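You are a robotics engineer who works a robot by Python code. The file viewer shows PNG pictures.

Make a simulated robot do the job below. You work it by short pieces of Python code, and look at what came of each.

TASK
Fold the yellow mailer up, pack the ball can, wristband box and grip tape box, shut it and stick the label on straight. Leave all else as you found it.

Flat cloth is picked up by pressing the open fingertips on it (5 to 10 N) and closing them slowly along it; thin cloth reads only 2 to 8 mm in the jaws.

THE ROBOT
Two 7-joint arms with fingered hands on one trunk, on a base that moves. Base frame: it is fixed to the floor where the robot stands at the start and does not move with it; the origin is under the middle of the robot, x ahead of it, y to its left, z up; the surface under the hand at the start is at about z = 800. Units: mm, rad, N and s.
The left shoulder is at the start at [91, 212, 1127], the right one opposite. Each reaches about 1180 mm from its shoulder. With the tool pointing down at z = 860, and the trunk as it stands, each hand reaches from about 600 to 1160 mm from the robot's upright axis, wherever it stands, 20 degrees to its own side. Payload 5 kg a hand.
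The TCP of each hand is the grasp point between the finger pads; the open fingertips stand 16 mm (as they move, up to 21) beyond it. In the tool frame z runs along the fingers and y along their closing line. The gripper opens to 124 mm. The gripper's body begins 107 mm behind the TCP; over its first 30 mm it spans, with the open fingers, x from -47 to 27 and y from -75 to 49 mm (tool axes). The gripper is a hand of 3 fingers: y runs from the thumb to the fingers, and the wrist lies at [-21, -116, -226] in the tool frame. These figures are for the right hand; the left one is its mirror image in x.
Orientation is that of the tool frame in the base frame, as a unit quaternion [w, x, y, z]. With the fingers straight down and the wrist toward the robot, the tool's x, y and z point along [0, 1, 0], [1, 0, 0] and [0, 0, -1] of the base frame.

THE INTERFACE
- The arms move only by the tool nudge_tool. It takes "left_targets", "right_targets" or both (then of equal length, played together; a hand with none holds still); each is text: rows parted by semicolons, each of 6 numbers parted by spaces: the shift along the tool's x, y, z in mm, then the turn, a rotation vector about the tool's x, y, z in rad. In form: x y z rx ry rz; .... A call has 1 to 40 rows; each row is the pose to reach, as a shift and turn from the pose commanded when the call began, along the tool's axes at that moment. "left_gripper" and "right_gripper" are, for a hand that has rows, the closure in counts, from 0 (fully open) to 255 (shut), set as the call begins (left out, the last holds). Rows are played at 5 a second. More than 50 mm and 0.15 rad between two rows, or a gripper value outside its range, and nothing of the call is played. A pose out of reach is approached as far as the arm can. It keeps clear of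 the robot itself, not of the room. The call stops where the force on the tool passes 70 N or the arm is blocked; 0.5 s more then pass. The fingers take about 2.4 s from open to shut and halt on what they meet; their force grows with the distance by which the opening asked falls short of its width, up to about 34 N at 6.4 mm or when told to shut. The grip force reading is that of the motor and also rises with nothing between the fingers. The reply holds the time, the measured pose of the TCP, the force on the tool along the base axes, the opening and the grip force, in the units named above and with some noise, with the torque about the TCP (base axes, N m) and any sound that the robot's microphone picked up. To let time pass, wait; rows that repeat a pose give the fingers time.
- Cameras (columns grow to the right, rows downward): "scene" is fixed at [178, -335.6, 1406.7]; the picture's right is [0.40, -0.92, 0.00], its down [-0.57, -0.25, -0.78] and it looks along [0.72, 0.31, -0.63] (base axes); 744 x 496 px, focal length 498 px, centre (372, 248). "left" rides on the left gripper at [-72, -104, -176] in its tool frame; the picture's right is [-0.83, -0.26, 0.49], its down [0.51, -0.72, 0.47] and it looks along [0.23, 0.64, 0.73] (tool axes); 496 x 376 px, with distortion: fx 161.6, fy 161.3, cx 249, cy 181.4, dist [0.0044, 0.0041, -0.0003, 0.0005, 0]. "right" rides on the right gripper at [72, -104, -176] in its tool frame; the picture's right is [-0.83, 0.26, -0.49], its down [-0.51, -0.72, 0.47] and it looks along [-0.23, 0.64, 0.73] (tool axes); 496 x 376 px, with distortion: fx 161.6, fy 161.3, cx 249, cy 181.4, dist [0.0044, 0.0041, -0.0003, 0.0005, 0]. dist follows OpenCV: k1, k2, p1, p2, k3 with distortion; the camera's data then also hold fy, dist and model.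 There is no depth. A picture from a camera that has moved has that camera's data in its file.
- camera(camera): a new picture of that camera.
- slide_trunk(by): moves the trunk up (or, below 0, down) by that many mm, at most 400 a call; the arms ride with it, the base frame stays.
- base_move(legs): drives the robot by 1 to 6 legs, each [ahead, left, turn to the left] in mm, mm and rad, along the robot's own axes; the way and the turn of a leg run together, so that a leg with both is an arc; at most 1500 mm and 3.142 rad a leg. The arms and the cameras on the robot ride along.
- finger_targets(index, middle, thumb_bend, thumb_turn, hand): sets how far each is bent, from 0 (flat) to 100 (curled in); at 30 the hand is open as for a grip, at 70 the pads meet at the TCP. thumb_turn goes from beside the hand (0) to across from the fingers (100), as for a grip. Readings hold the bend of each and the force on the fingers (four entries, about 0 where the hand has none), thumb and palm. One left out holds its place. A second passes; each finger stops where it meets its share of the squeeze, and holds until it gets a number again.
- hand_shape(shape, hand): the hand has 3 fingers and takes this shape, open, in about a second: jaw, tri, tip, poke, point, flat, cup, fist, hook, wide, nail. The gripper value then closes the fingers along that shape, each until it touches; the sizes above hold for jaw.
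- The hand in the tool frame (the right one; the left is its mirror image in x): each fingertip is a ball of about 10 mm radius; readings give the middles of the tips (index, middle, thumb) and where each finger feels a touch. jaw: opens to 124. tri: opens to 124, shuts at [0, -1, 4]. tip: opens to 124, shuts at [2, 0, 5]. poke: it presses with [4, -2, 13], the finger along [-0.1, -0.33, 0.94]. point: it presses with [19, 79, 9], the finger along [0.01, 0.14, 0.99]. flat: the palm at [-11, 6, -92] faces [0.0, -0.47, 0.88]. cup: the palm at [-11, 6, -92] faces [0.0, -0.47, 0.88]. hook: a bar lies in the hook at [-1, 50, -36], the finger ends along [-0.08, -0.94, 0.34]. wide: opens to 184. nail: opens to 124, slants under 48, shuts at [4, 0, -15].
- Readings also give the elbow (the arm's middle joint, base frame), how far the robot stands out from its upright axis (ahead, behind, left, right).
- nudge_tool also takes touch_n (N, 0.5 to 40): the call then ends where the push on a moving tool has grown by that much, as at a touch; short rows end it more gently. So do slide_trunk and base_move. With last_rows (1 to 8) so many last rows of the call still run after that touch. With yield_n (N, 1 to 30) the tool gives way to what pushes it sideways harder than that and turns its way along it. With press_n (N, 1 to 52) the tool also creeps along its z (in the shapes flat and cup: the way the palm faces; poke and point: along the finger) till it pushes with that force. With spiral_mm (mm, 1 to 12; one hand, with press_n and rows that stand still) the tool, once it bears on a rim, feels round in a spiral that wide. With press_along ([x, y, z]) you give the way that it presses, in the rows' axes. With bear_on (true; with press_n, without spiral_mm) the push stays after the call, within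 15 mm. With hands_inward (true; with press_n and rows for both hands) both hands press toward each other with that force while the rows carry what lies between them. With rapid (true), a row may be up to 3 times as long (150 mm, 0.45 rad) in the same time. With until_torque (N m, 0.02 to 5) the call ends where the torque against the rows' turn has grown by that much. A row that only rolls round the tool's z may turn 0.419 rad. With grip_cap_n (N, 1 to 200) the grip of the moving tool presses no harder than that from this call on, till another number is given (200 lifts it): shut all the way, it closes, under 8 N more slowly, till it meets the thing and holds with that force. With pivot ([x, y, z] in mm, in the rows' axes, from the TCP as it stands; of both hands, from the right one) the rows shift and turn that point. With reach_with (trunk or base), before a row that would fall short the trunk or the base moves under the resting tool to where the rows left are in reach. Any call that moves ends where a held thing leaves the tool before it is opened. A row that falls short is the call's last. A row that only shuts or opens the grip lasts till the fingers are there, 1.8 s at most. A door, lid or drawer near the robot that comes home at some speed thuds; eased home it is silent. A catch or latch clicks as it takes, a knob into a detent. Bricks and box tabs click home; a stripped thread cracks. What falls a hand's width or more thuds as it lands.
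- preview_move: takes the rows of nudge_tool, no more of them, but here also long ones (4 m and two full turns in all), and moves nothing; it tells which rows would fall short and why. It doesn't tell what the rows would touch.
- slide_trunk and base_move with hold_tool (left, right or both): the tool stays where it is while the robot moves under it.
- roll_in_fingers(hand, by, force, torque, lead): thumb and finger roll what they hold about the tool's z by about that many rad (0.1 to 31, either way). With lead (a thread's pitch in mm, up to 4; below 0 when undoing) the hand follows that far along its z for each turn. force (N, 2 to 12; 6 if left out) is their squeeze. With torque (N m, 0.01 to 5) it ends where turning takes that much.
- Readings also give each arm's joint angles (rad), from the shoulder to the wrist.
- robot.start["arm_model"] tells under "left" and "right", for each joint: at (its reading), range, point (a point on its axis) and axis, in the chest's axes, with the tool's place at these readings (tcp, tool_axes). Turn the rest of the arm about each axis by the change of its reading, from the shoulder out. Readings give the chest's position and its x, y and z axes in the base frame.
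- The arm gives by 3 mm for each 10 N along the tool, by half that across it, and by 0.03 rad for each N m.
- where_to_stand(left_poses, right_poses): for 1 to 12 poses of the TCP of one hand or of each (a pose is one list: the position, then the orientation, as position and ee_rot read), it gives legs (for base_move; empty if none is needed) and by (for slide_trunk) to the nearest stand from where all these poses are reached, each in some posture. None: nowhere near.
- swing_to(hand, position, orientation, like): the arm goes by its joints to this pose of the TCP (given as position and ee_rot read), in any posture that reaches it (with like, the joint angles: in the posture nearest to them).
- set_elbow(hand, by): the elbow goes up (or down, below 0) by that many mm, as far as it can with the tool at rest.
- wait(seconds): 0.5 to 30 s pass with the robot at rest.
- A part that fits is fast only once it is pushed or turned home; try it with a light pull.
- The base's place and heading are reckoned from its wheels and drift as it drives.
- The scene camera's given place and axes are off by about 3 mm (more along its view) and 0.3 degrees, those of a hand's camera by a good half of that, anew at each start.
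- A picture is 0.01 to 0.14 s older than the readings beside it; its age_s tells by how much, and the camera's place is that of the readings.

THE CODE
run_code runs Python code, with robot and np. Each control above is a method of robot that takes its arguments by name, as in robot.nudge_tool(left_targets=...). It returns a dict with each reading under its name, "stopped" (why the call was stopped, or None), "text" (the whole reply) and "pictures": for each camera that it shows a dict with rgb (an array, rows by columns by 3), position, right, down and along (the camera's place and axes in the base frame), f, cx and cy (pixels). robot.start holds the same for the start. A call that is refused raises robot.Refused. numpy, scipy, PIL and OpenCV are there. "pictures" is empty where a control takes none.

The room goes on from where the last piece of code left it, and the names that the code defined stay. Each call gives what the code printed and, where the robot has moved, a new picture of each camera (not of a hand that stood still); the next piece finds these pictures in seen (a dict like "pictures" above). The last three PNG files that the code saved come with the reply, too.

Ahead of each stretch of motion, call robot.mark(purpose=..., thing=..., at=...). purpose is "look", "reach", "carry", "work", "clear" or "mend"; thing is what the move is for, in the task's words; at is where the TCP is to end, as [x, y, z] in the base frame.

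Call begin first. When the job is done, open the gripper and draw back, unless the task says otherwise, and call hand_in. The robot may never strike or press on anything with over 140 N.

Request:
begin()

```text
The code runs in /workdir/runs/start0.
clock: 0.0
left_position: [711.3, 136.1, 958.1]
left_ee_rot: [-0.001, 0.707, 0.707, -0.001]
left_force: [-0.1, -0.6, -0.2]
left_ft_torque: [0.02, -0.03, 0.0]
left_finger_gap: 123.8
left_gripper_force: 0.0
left_shape: jaw
left_bend: [30.0, 30.0, 30.0, 97.0]
left_finger forces: [0.0, 0.1, 0.0, 0.0, 0.0, 0.0]
left_fingertips: [[-9.2, 71.2, 4.4], [16.6, 71.9, 4.9], [0.4, -72.3, 2.4]]
left_joint angles: [1.436, 0.475, -0.494, 2.128, 0.567, -2.011, 0.724]
left_elbow: [434.3, 416.4, 860.8]
right_position: [651.6, -374.8, 978.2]
right_ee_rot: [0.0, 0.707, 0.707, 0.0]
right_force: [0.7, -0.2, 0.0]
right_ft_torque: [0.01, -0.01, 0.0]
right_finger_gap: 123.5
right_gripper_force: 0.1
right_shape: jaw
right_bend: [30.0, 30.0, 30.0, 97.0]
right_finger forces: [0.0, 0.1, 0.0, 0.0, 0.0, 0.0]
right_fingertips: [[8.9, 70.9, 4.4], [-15.7, 72.6, 4.5], [0.4, -72.4, 1.7]]
right_joint angles: [1.157, 0.735, 0.049, 2.187, 0.815, -1.967, 0.4]
right_elbow: [308.2, -534.1, 845.9]
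trunk travel left (down, up): [-318.0, 245.0]
robot x, y, heading: [1.8, -2.9, 0.0]
stands out: [807.0, 291.0, 505.0, 627.0]
chest position: [74.5, 0.0, 1139.2]
chest axes: [[0.828, 0.0, -0.5607], [0.0, 1.0, 0.0], [0.5607, 0.0, 0.828]]
at 0 s; pictures: scene, right, left
```

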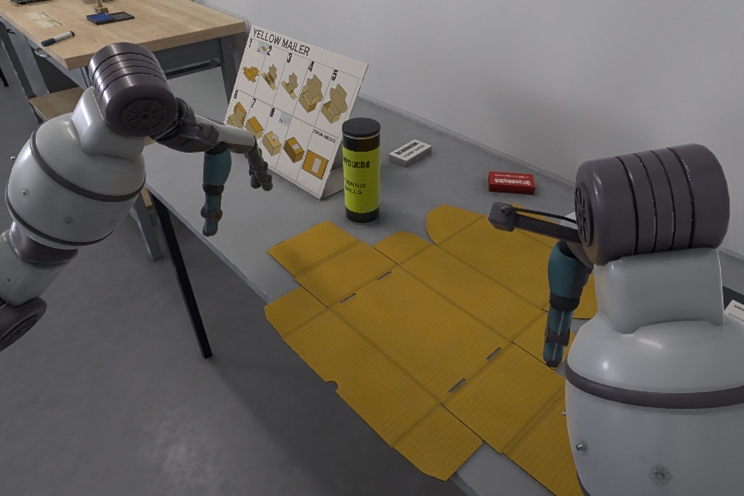

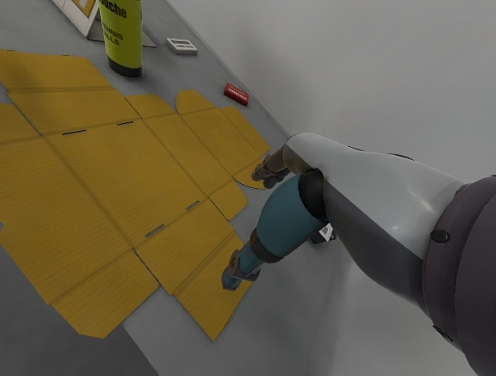

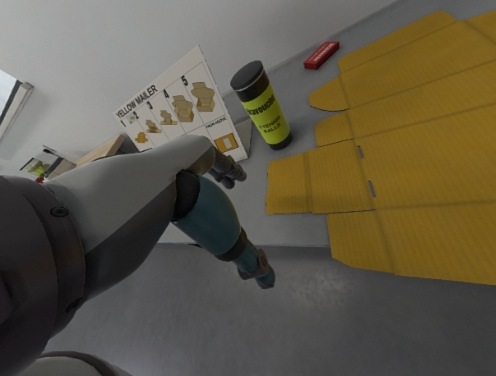

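```python
from PIL import Image
import cv2, json
print(robot.start.keys())
P=robot.start['pictures']
for k,v in P.items():
    print(k,{a:b for a,b in v.items() if a!='rgb'})
    Image.fromarray(v['rgb']).save(f'start_{k}.png')
print(robot.start['arm_model'])
im=Image.fromarray(P['scene']['rgb'])
im.crop((210,10,390,210)).resize((1260,1400),Image.LANCZOS).save('card.png')
im.resize((1860,1240),Image.LANCZOS).save('sc.png')
print([m for m in dir(robot) if not m.startswith('_')])
```

```text
dict_keys(['stopped', 'text', 'clock', 'left_position', 'left_ee_rot', 'left_force', 'left_ft_torque', 'left_finger_gap', 'left_gripper_force', 'left_shape', 'left_bend', 'left_finger forces', 'left_fingertips', 'left_joint angles', 'left_elbow', 'right_position', 'right_ee_rot', 'right_force', 'right_ft_torque', 'right_finger_gap', 'right_gripper_force', 'right_shape', 'right_bend', 'right_finger forces', 'right_fingertips', 'right_joint angles', 'right_elbow', 'trunk travel left (down, up)', 'robot x, y, heading', 'stands out', 'chest position', 'chest axes', 'pictures', 'arm_model'])
scene {'position': array([ 178. , -335.6, 1406.7]), 'right': array([ 0.3962, -0.9182,  0.    ]), 'down': array([-0.5747, -0.248 , -0.7799]), 'along': array([ 0.7161,  0.309 , -0.6259]), 'f': 497.9, 'cx': 372.0, 'cy': 248.0, 'age_s': 0.094}
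right {'position': array([ 548.1, -302.2, 1152.7]), 'right': array([ 0.262 , -0.8301,  0.4923]), 'down': array([-0.7216, -0.5072, -0.4712]), 'along': array([ 0.6408, -0.2318, -0.7318]), 'f': 161.6, 'cx': 249.0, 'cy': 181.4, 'fy': 161.3, 'dist': array([ 0.0044,  0.0041, -0.0003,  0.0005,  0.    ]), 'model': 'radial', 'age_s': 0.097}
left {'position': array([ 607.1,   62. , 1133.8]), 'right': array([-0.2623, -0.8305, -0.4914]), 'down': array([-0.722 ,  0.5068, -0.4711]), 'along': array([ 0.6403,  0.2311, -0.7325]), 'f': 161.6, 'cx': 249.0, 'cy': 181.4, 'fy': 161.3, 'dist': array([ 0.0044,  0.0041, -0.0003,  0.0005,  0.    ]), 'model': 'radial', 'age_s': 0.123}
{'left': {'at': [1.43588, 0.47525, -0.4934, 2.12721, 0.56793, -2.0101, 0.72379], 'range': [[-1.15192, 2.96706], [-0.40143, 2.56563], [-2.56563, 2.56563], [0.03491, 2.51327], [-2.86234, 2.86234], [-2.00713, 2.00713], [-3.00197, 3.00197]], 'point': [[20.0, 127.9, 0.0], [20.0, 211.7, 0.0], [146.5, 277.4, -17.2], [453.5, 415.5, -26.9], [460.9, 336.8, 95.6], [406.1, 156.8, 329.6], [458.1, 156.8, 311.8]], 'axis': [[0.0, -1.0, 0.0], [0.1346, 0.0, 0.9909], [-0.8811, -0.4575, 0.1197], [0.3356, -0.7832, -0.5235], [0.1825, 0.5992, -0.7795], [-0.2143, -0.7495, -0.6263], [-0.9461, -0.0002, 0.324]], 'slides': [False, False, False, False, False, False, False], 'tcp': [628.4, 135.5, 207.8], 'tool_axes': [[-0.0003, 1.0, -0.0002], [0.8281, 0.0003, 0.5606], [0.5606, 0.0, -0.8281]]}, 'right': {'at': [1.15768, 0.73548, 0.04887, 2.18725, 0.81577, -1.96699, 0.39881], 'range': [[-1.15192, 2.96706], [-0.40143, 2.56563], [-2.56563, 2.56563], [0.03491, 2.51327], [-2.86234, 2.86234], [-2.00713, 2.00713], [-3.00197, 3.00197]], 'point': [[20.0, -128.0, 0.0], [20.0, -211.7, 0.0], [117.5, -308.0, -42.7], [358.2, -534.0, -109.1], [373.1, -503.8, 32.8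], [346.1, -396.2, 311.8], [398.2, -396.2, 294.0]], 'axis': [[0.0, -1.0, 0.0], [-0.4014, 0.0, -0.9159], [0.6792, -0.6709, -0.2977], [-0.6333, -0.7407, 0.2243], [-0.09, 0.3583, 0.9293], [0.1258, -0.9215, 0.3675], [0.9461, 0.0, -0.3238]], 'slides': [False, False, False, False, False, False, False], 'tcp': [568.4, -374.8, 190.0], 'tool_axes': [[0.0, 1.0, 0.0], [0.828, 0.0, 0.5608], [0.5608, 0.0, -0.828]]}}
['Refused', 'start']
at 0 s; pictures: start_left.png, card.png, sc.png
```

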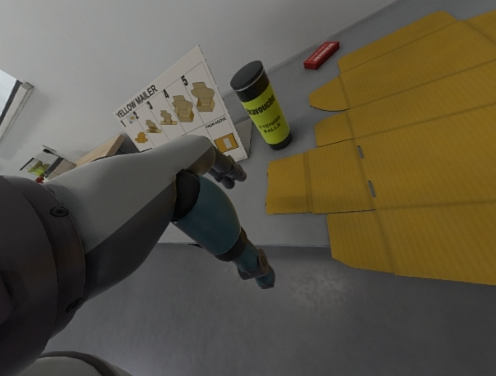

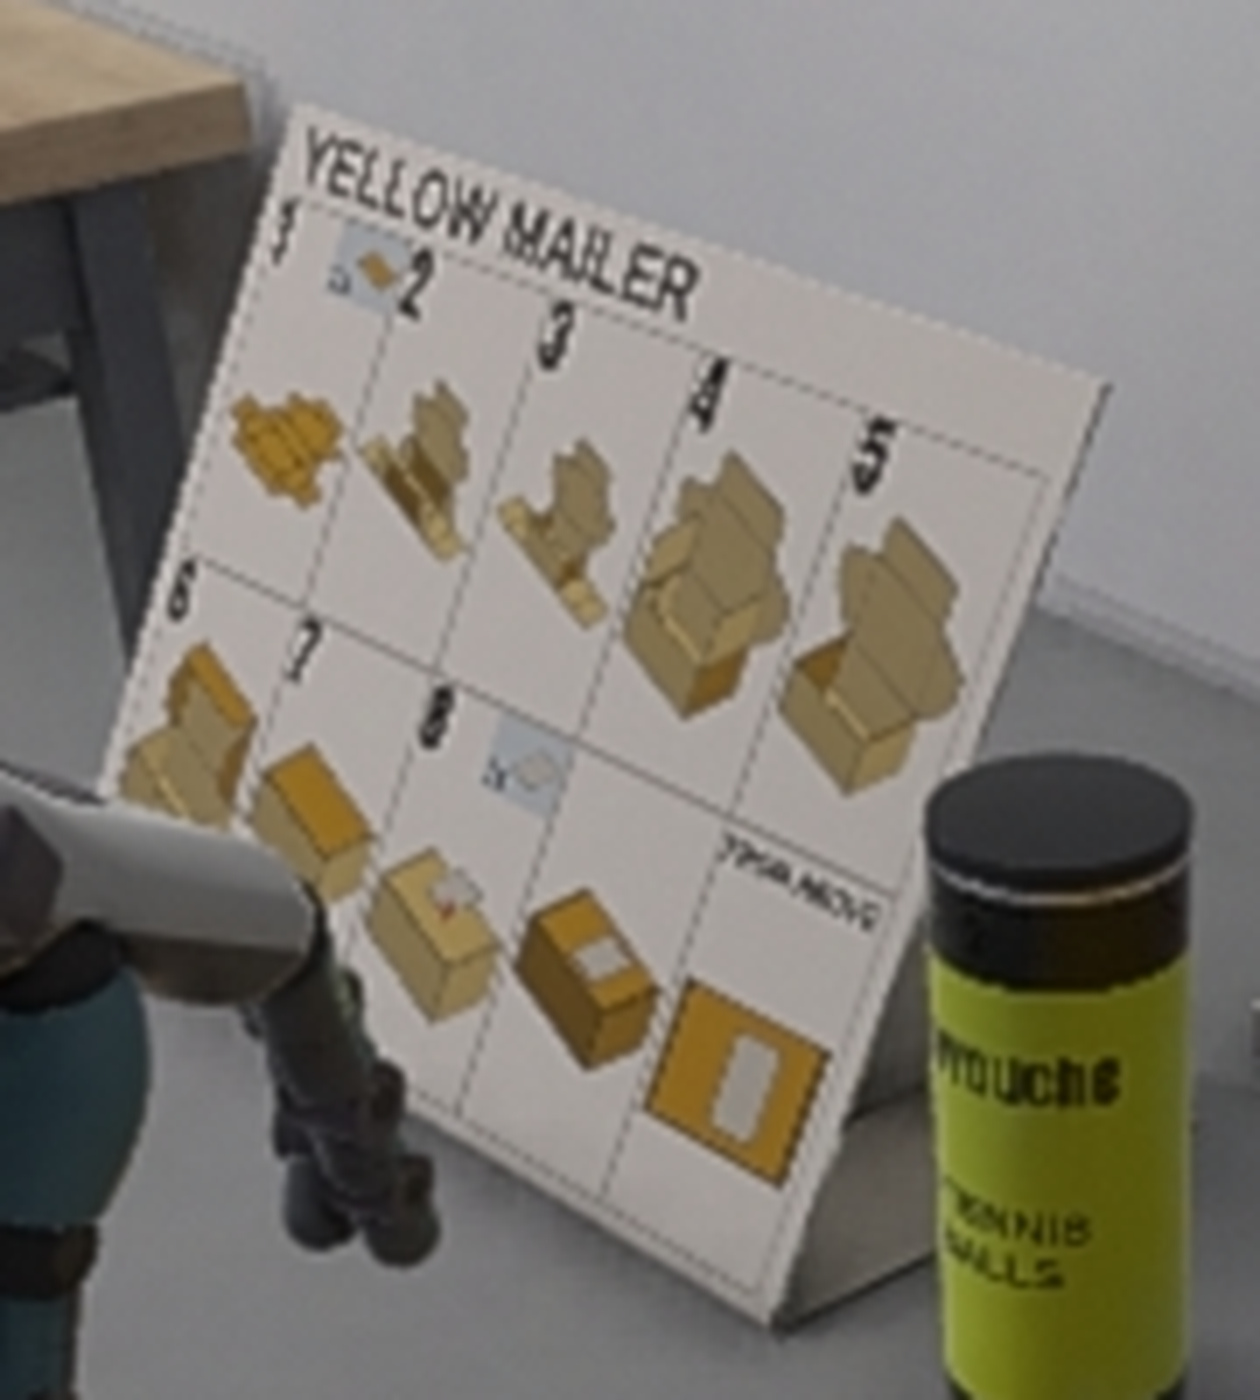

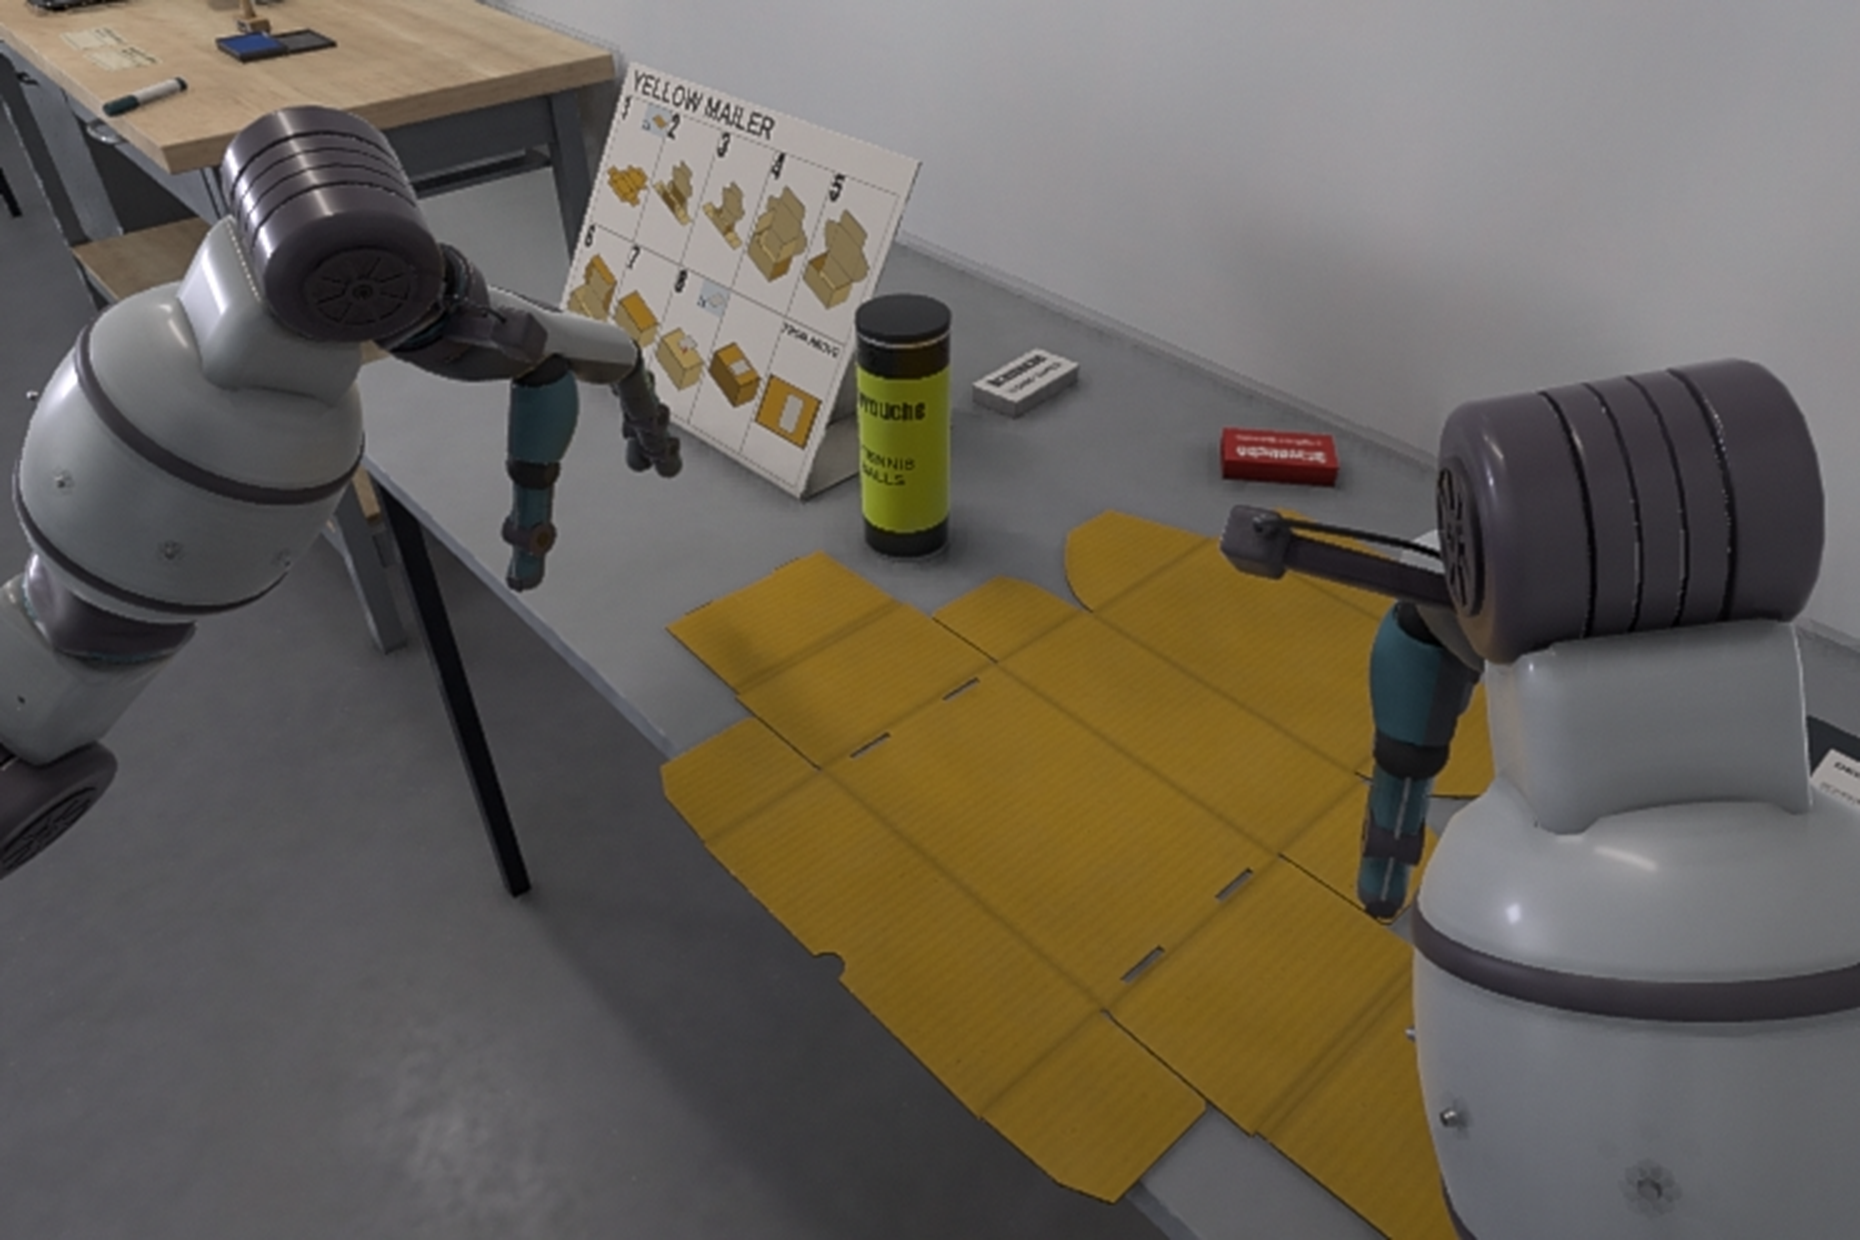

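```python
def proj(c,pts):
    pts=np.asarray(pts,float); d=pts-np.array(c['position'])
    x=d@np.array(c['right']); y=d@np.array(c['down']); z=d@np.array(c['along'])
    z=np.where(z>1e-6,z,1e-6)
    a=x/z;b=y/z
    if 'dist' in c:
        k1,k2,p1,p2,k3=c['dist']; r2=a*a+b*b; rad=1+k1*r2+k2*r2*r2+k3*r2**3
        a,b=a*rad+2*p1*a*b+p2*(r2+2*a*a), b*rad+p1*(r2+2*b*b)+2*p2*a*b
    return np.stack([c['f']*a+c['cx'],c.get('fy',c['f'])*b+c['cy']],-1)
def ray(c,u,v):
    if 'dist' in c:
        K=np.array([[c['f'],0,c['cx']],[0,c['fy'],c['cy']],[0,0,1]])
        a,b=cv2.undistortPoints(np.array([[[u,v]]],float),K,np.array(c['dist'])).ravel()
    else: a=(u-c['cx'])/c['f'];b=(v-c['cy'])/c['f']
    d=a*np.array(c['right'])+b*np.array(c['down'])+np.array(c['along'])
    return np.array(c['position']),d/np.linalg.norm(d)
def hit(c,u,v,z=800,axis=2):
    p,d=ray(c,u,v); return p+d*(z-p[axis])/d[axis]
def tri(*obs):
    A=np.zeros((3,3));b=np.zeros(3);R=[]
    for c,u,v in obs:
        p,d=ray(c,u,v);M=np.eye(3)-np.outer(d,d);A+=M;b+=M@p;R.append((p,M))
    x=np.linalg.solve(A,b); return x,[round(float(np.linalg.norm(M@(x-p))),1) for p,M in R]
def ortho(c,z=800,xr=(450,1300),yr=(-650,500),s=1.4,grid=50,name=None,gain=1.3):
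    H=int((xr[1]-xr[0])*s);W=int((yr[1]-yr[0])*s)
    X=xr[1]-np.arange(H)/s;Y=yr[1]-np.arange(W)/s
    XX,YY=np.meshgrid(X,Y,indexing='ij')
    uv=proj(c,np.stack([XX,YY,np.full_like(XX,z)],-1)).astype(np.float32)
    uv=np.clip(uv,-1e4,1e4)
    o=cv2.remap(c['rgb'],uv[...,0]-0.5,uv[...,1]-0.5,cv2.INTER_CUBIC)
    o=np.clip(o.astype(float)*gain,0,255).astype(np.uint8)
    if grid:
        o2=o.copy()
        for x in range(int(np.ceil(xr[0]/grid))*grid,xr[1],grid):
            r=int(round((xr[1]-x)*s));cv2.line(o2,(0,r),(W,r),(0,255,255),1)
        for y in range(int(np.ceil(yr[0]/grid))*grid,yr[1],grid):
            r=int(round((yr[1]-y)*s));cv2.line(o2,(r,0),(r,H),(0,255,255),1)
        o=cv2.addWeighted(o,0.75,o2,0.25,0)
        for x in range(int(np.ceil(xr[0]/grid))*grid,xr[1],grid):
            r=int(round((xr[1]-x)*s));cv2.putText(o,str(x),(2,r-2),0,0.45,(255,255,255),1)
        for y in range(int(np.ceil(yr[0]/grid))*grid,yr[1],grid):
            r=int(round((yr[1]-y)*s));cv2.putText(o,str(y),(r+2,12),0,0.45,(255,255,255),1)
    if name: Image.fromarray(o).save(name)
    return o
for k in P: ortho(P[k],z=802,name=f'o_{k}.png')
```

```text
code2:29: RuntimeWarning: overflow encountered in cast
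  uv=proj(c,np.stack([XX,YY,np.full_like(XX,z)],-1)).astype(np.float32)
at 0 s; pictures: o_scene.png, o_right.png, o_left.png
```

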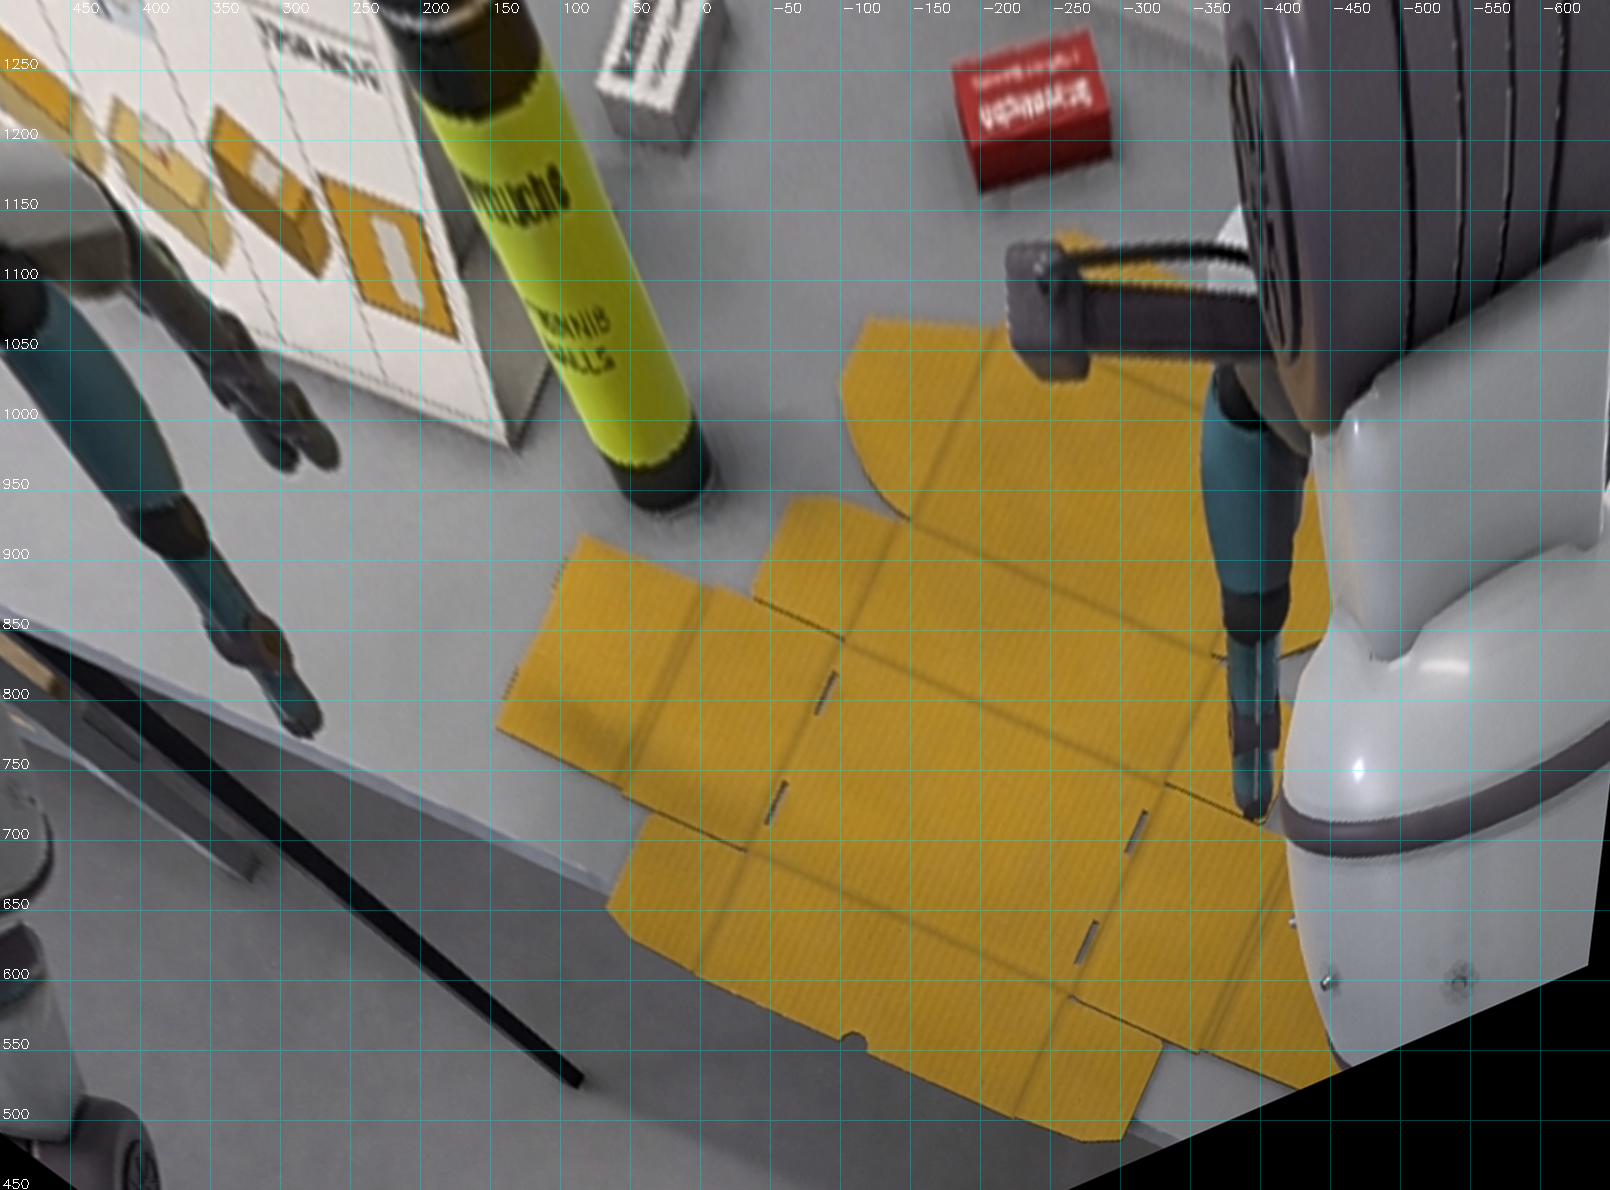

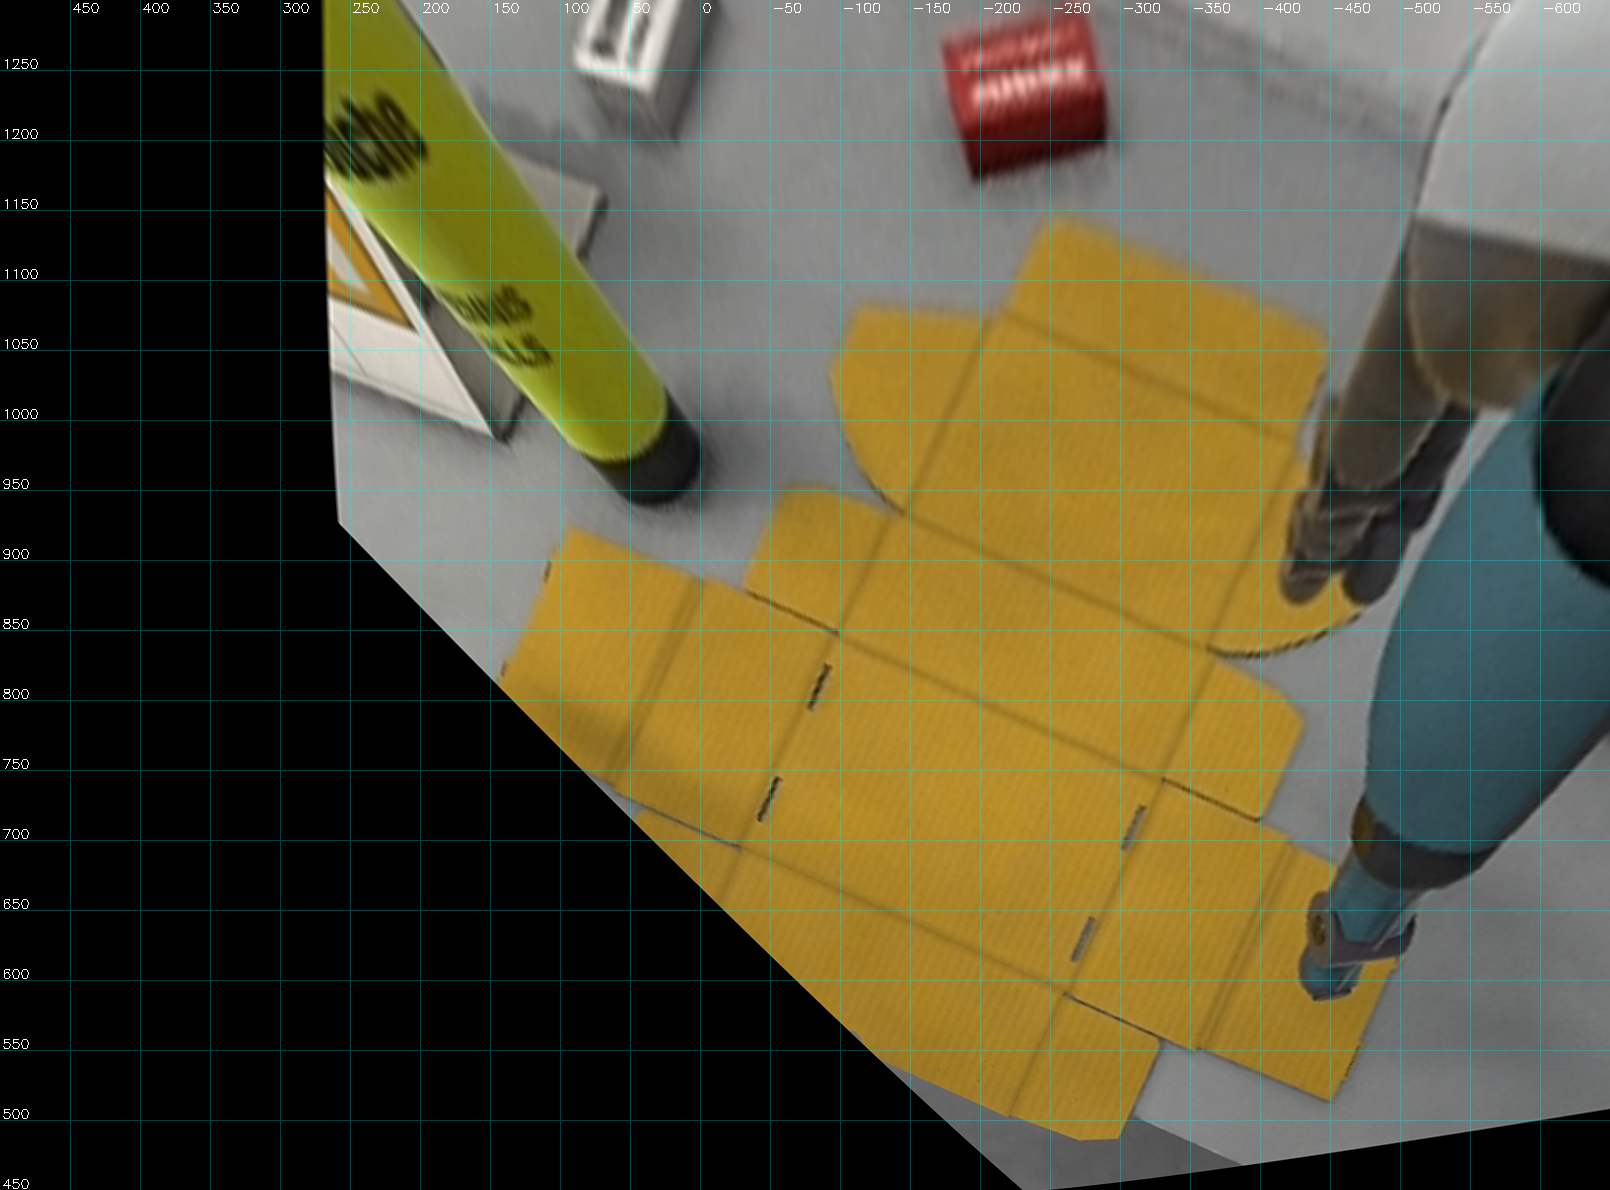

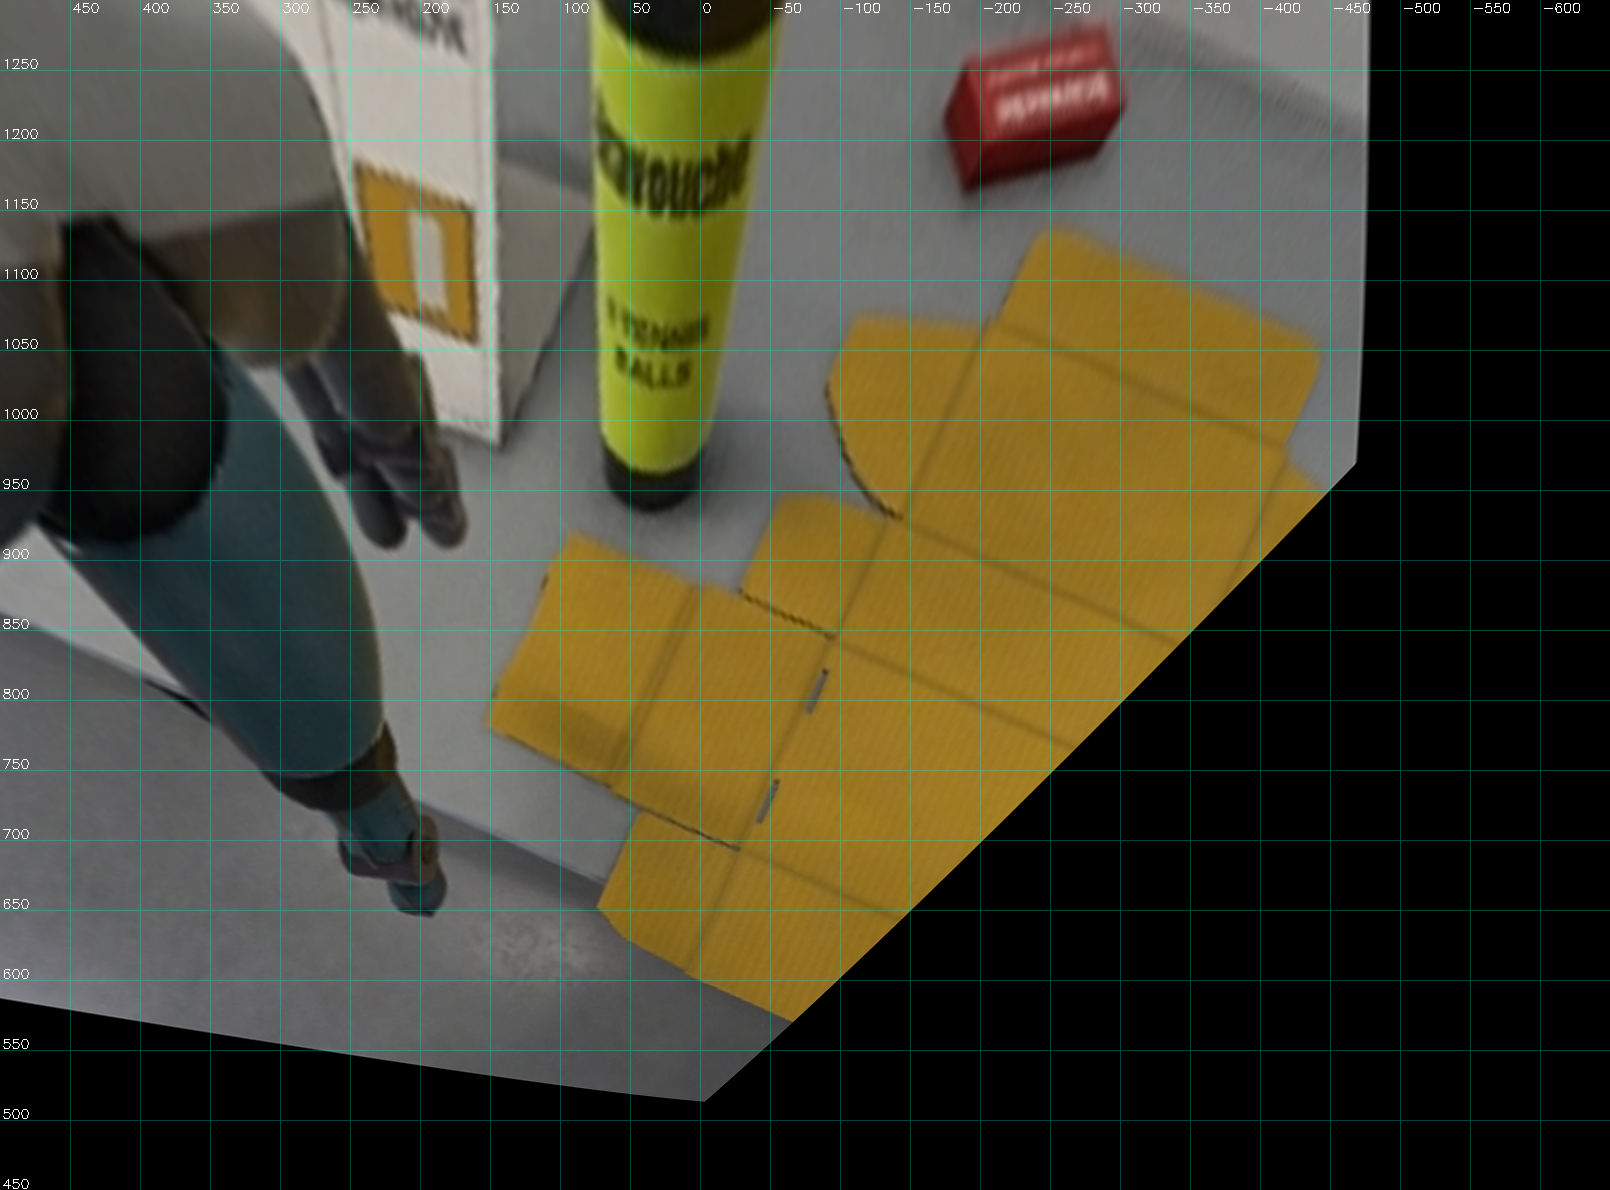

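```python
import warnings; warnings.filterwarnings('ignore')
def avgcam(name,n=6):
    cs=[robot.camera(camera=name)['pictures'][name] for i in range(n)]
    c=dict(cs[-1]); c['rgb']=np.mean([x['rgb'] for x in cs],0).round().astype(np.uint8); return c
A0={k:avgcam(k,8) for k in ['scene','left','right']}
src=np.float32([[252,25],[368,65],[321,199],[206,135]])
dst=np.float32([[0,0],[1400,0],[1400,1100],[0,1100]])
Hh=cv2.getPerspectiveTransform(src,dst)
w=cv2.warpPerspective(A0['scene']['rgb'],Hh,(1400,1100),flags=cv2.INTER_LANCZOS4)
Image.fromarray(np.clip(w*1.25,0,255).astype(np.uint8)).save('card.png')
def zoom(c,box,s=5,name='z.png',gain=1.3):
    im=Image.fromarray(np.clip(c['rgb'].astype(float)*gain,0,255).astype(np.uint8)).crop(box)
    im=im.resize((int(im.width*s),int(im.height*s)),Image.LANCZOS)
    if name: im.save(name)
    return im
zoom(A0['right'],(180,110,380,350),6,'z1.png',1.6)
zoom(A0['left'],(100,30,400,310),5,'z2.png',1.6)
```

```text
at 0 s; pictures: card.png, z1.png, z2.png
```

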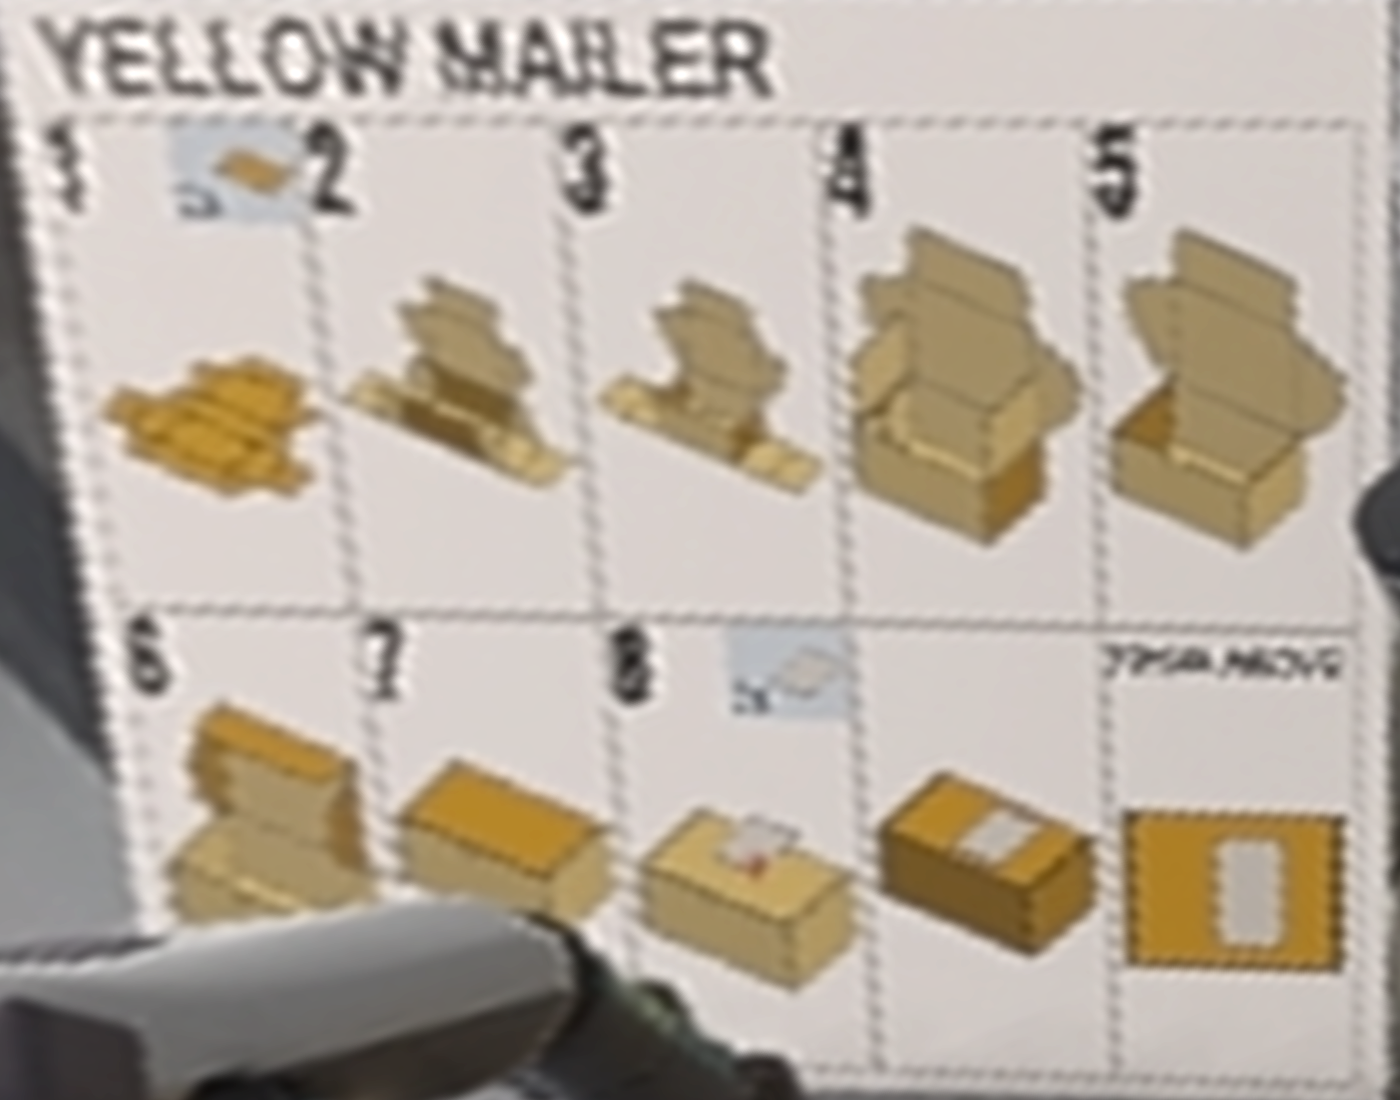

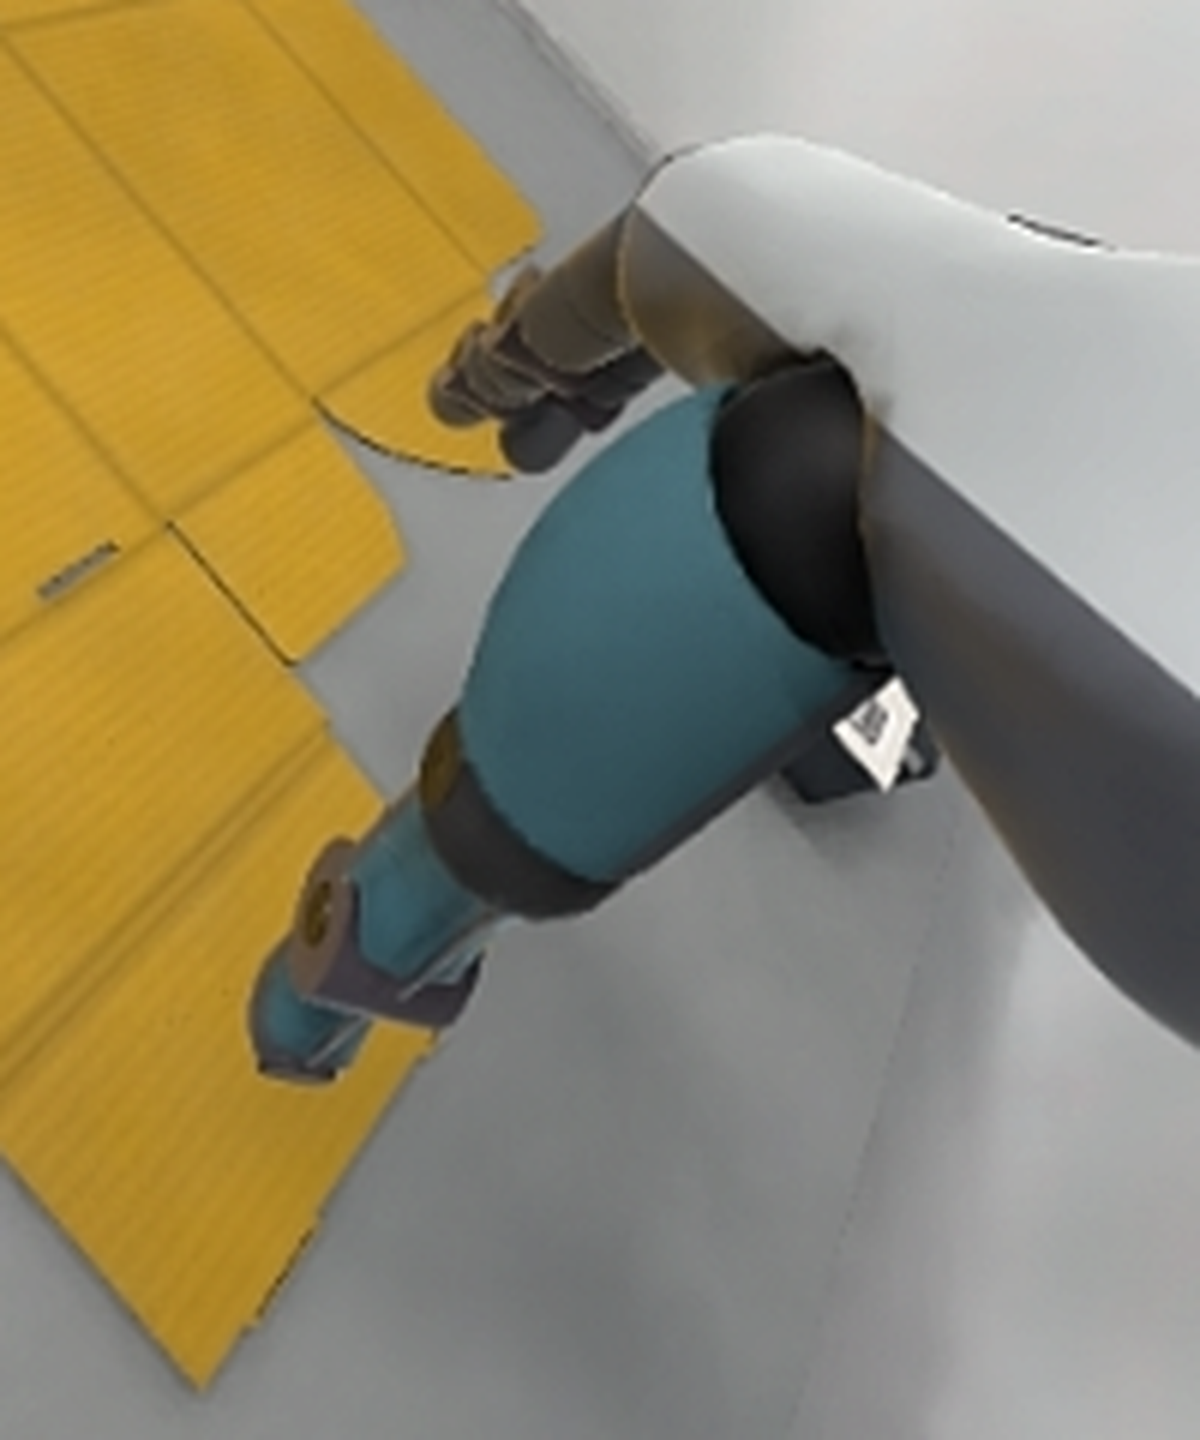

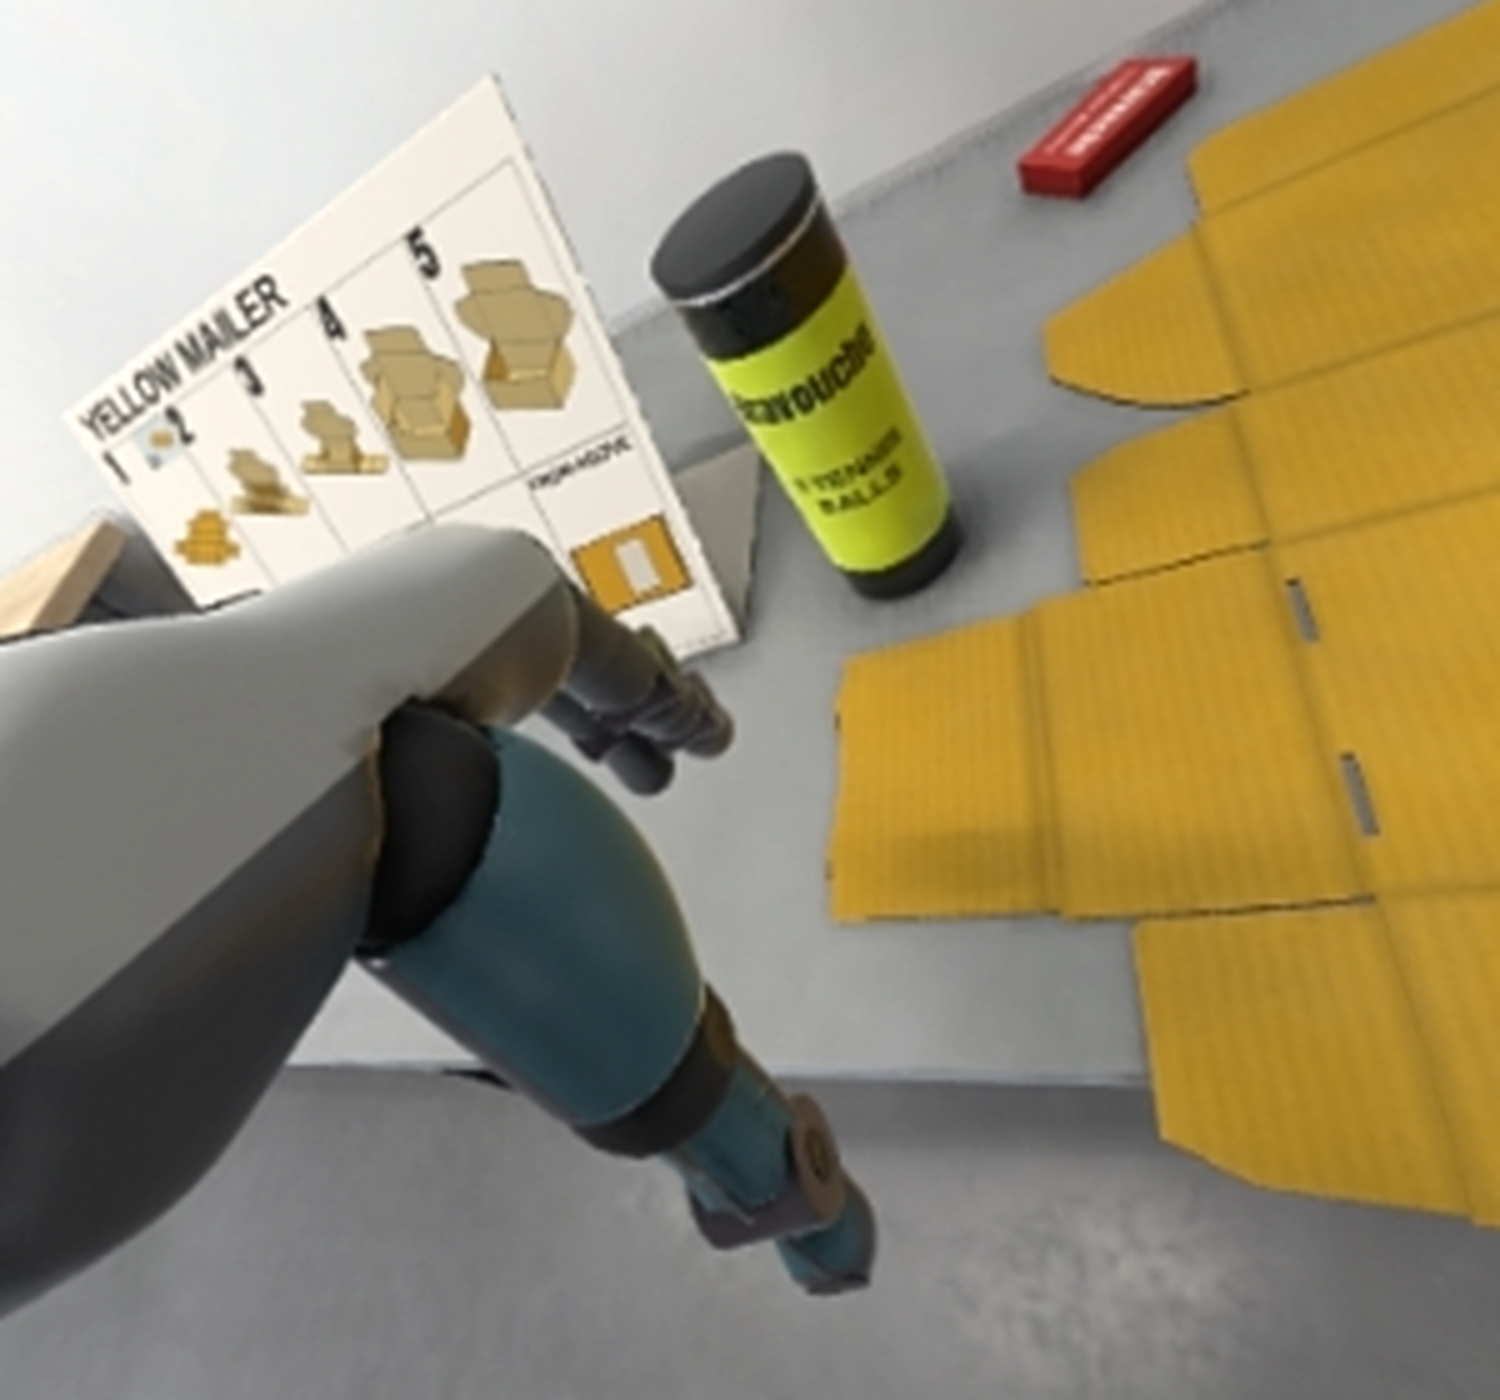

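```python
from scipy.spatial.transform import Rotation as Rot, Slerp
def Rz(a): return Rot.from_rotvec([0,0,a]).as_matrix()
def Ry(a): return Rot.from_rotvec([0,a,0]).as_matrix()
def Rx(a): return Rot.from_rotvec([a,0,0]).as_matrix()
D=np.pi/180
def orthoB(c,O,R,z=3,xr=(-220,460),yr=(-380,380),s=2,grid=20,name=None,gain=1.3,lab=40):
    H=int((xr[1]-xr[0])*s);W=int((yr[1]-yr[0])*s)
    X=xr[1]-np.arange(H)/s;Y=yr[1]-np.arange(W)/s
    XX,YY=np.meshgrid(X,Y,indexing='ij')
    pts=np.stack([XX,YY,np.full_like(XX,z)],-1)@R.T+O
    uv=np.clip(proj(c,pts),-1e4,1e4).astype(np.float32)
    o=cv2.remap(c['rgb'],uv[...,0]-0.5,uv[...,1]-0.5,cv2.INTER_CUBIC)
    o=np.clip(o.astype(float)*gain,0,255).astype(np.uint8)
    if grid:
        o2=o.copy()
        for x in range(int(np.ceil(xr[0]/grid))*grid,xr[1],grid):
            r=int(round((xr[1]-x)*s));cv2.line(o2,(0,r),(W,r),(0,255,255),1)
        for y in range(int(np.ceil(yr[0]/grid))*grid,yr[1],grid):
            r=int(round((yr[1]-y)*s));cv2.line(o2,(r,0),(r,H),(0,255,255),1)
        o=cv2.addWeighted(o,0.8,o2,0.2,0)
        for x in range(int(np.ceil(xr[0]/lab))*lab,xr[1],lab):
            r=int(round((xr[1]-x)*s));cv2.putText(o,str(x),(2,r-2),0,0.45,(255,255,255),1)
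        for y in range(int(np.ceil(yr[0]/lab))*lab,yr[1],lab):
            r=int(round((yr[1]-y)*s));cv2.putText(o,str(y),(r+2,12),0,0.45,(255,255,255),1)
    if name: Image.fromarray(o).save(name)
    return o
BO=np.array([717.,-178,800]);BA=-24.5*D;BR=Rz(BA)
for k in A0: orthoB(A0[k],BO,BR,name=f'o_{k}.png',gain=1.45)
```

```text
at 0 s; pictures: o_scene.png, o_left.png, o_right.png
```

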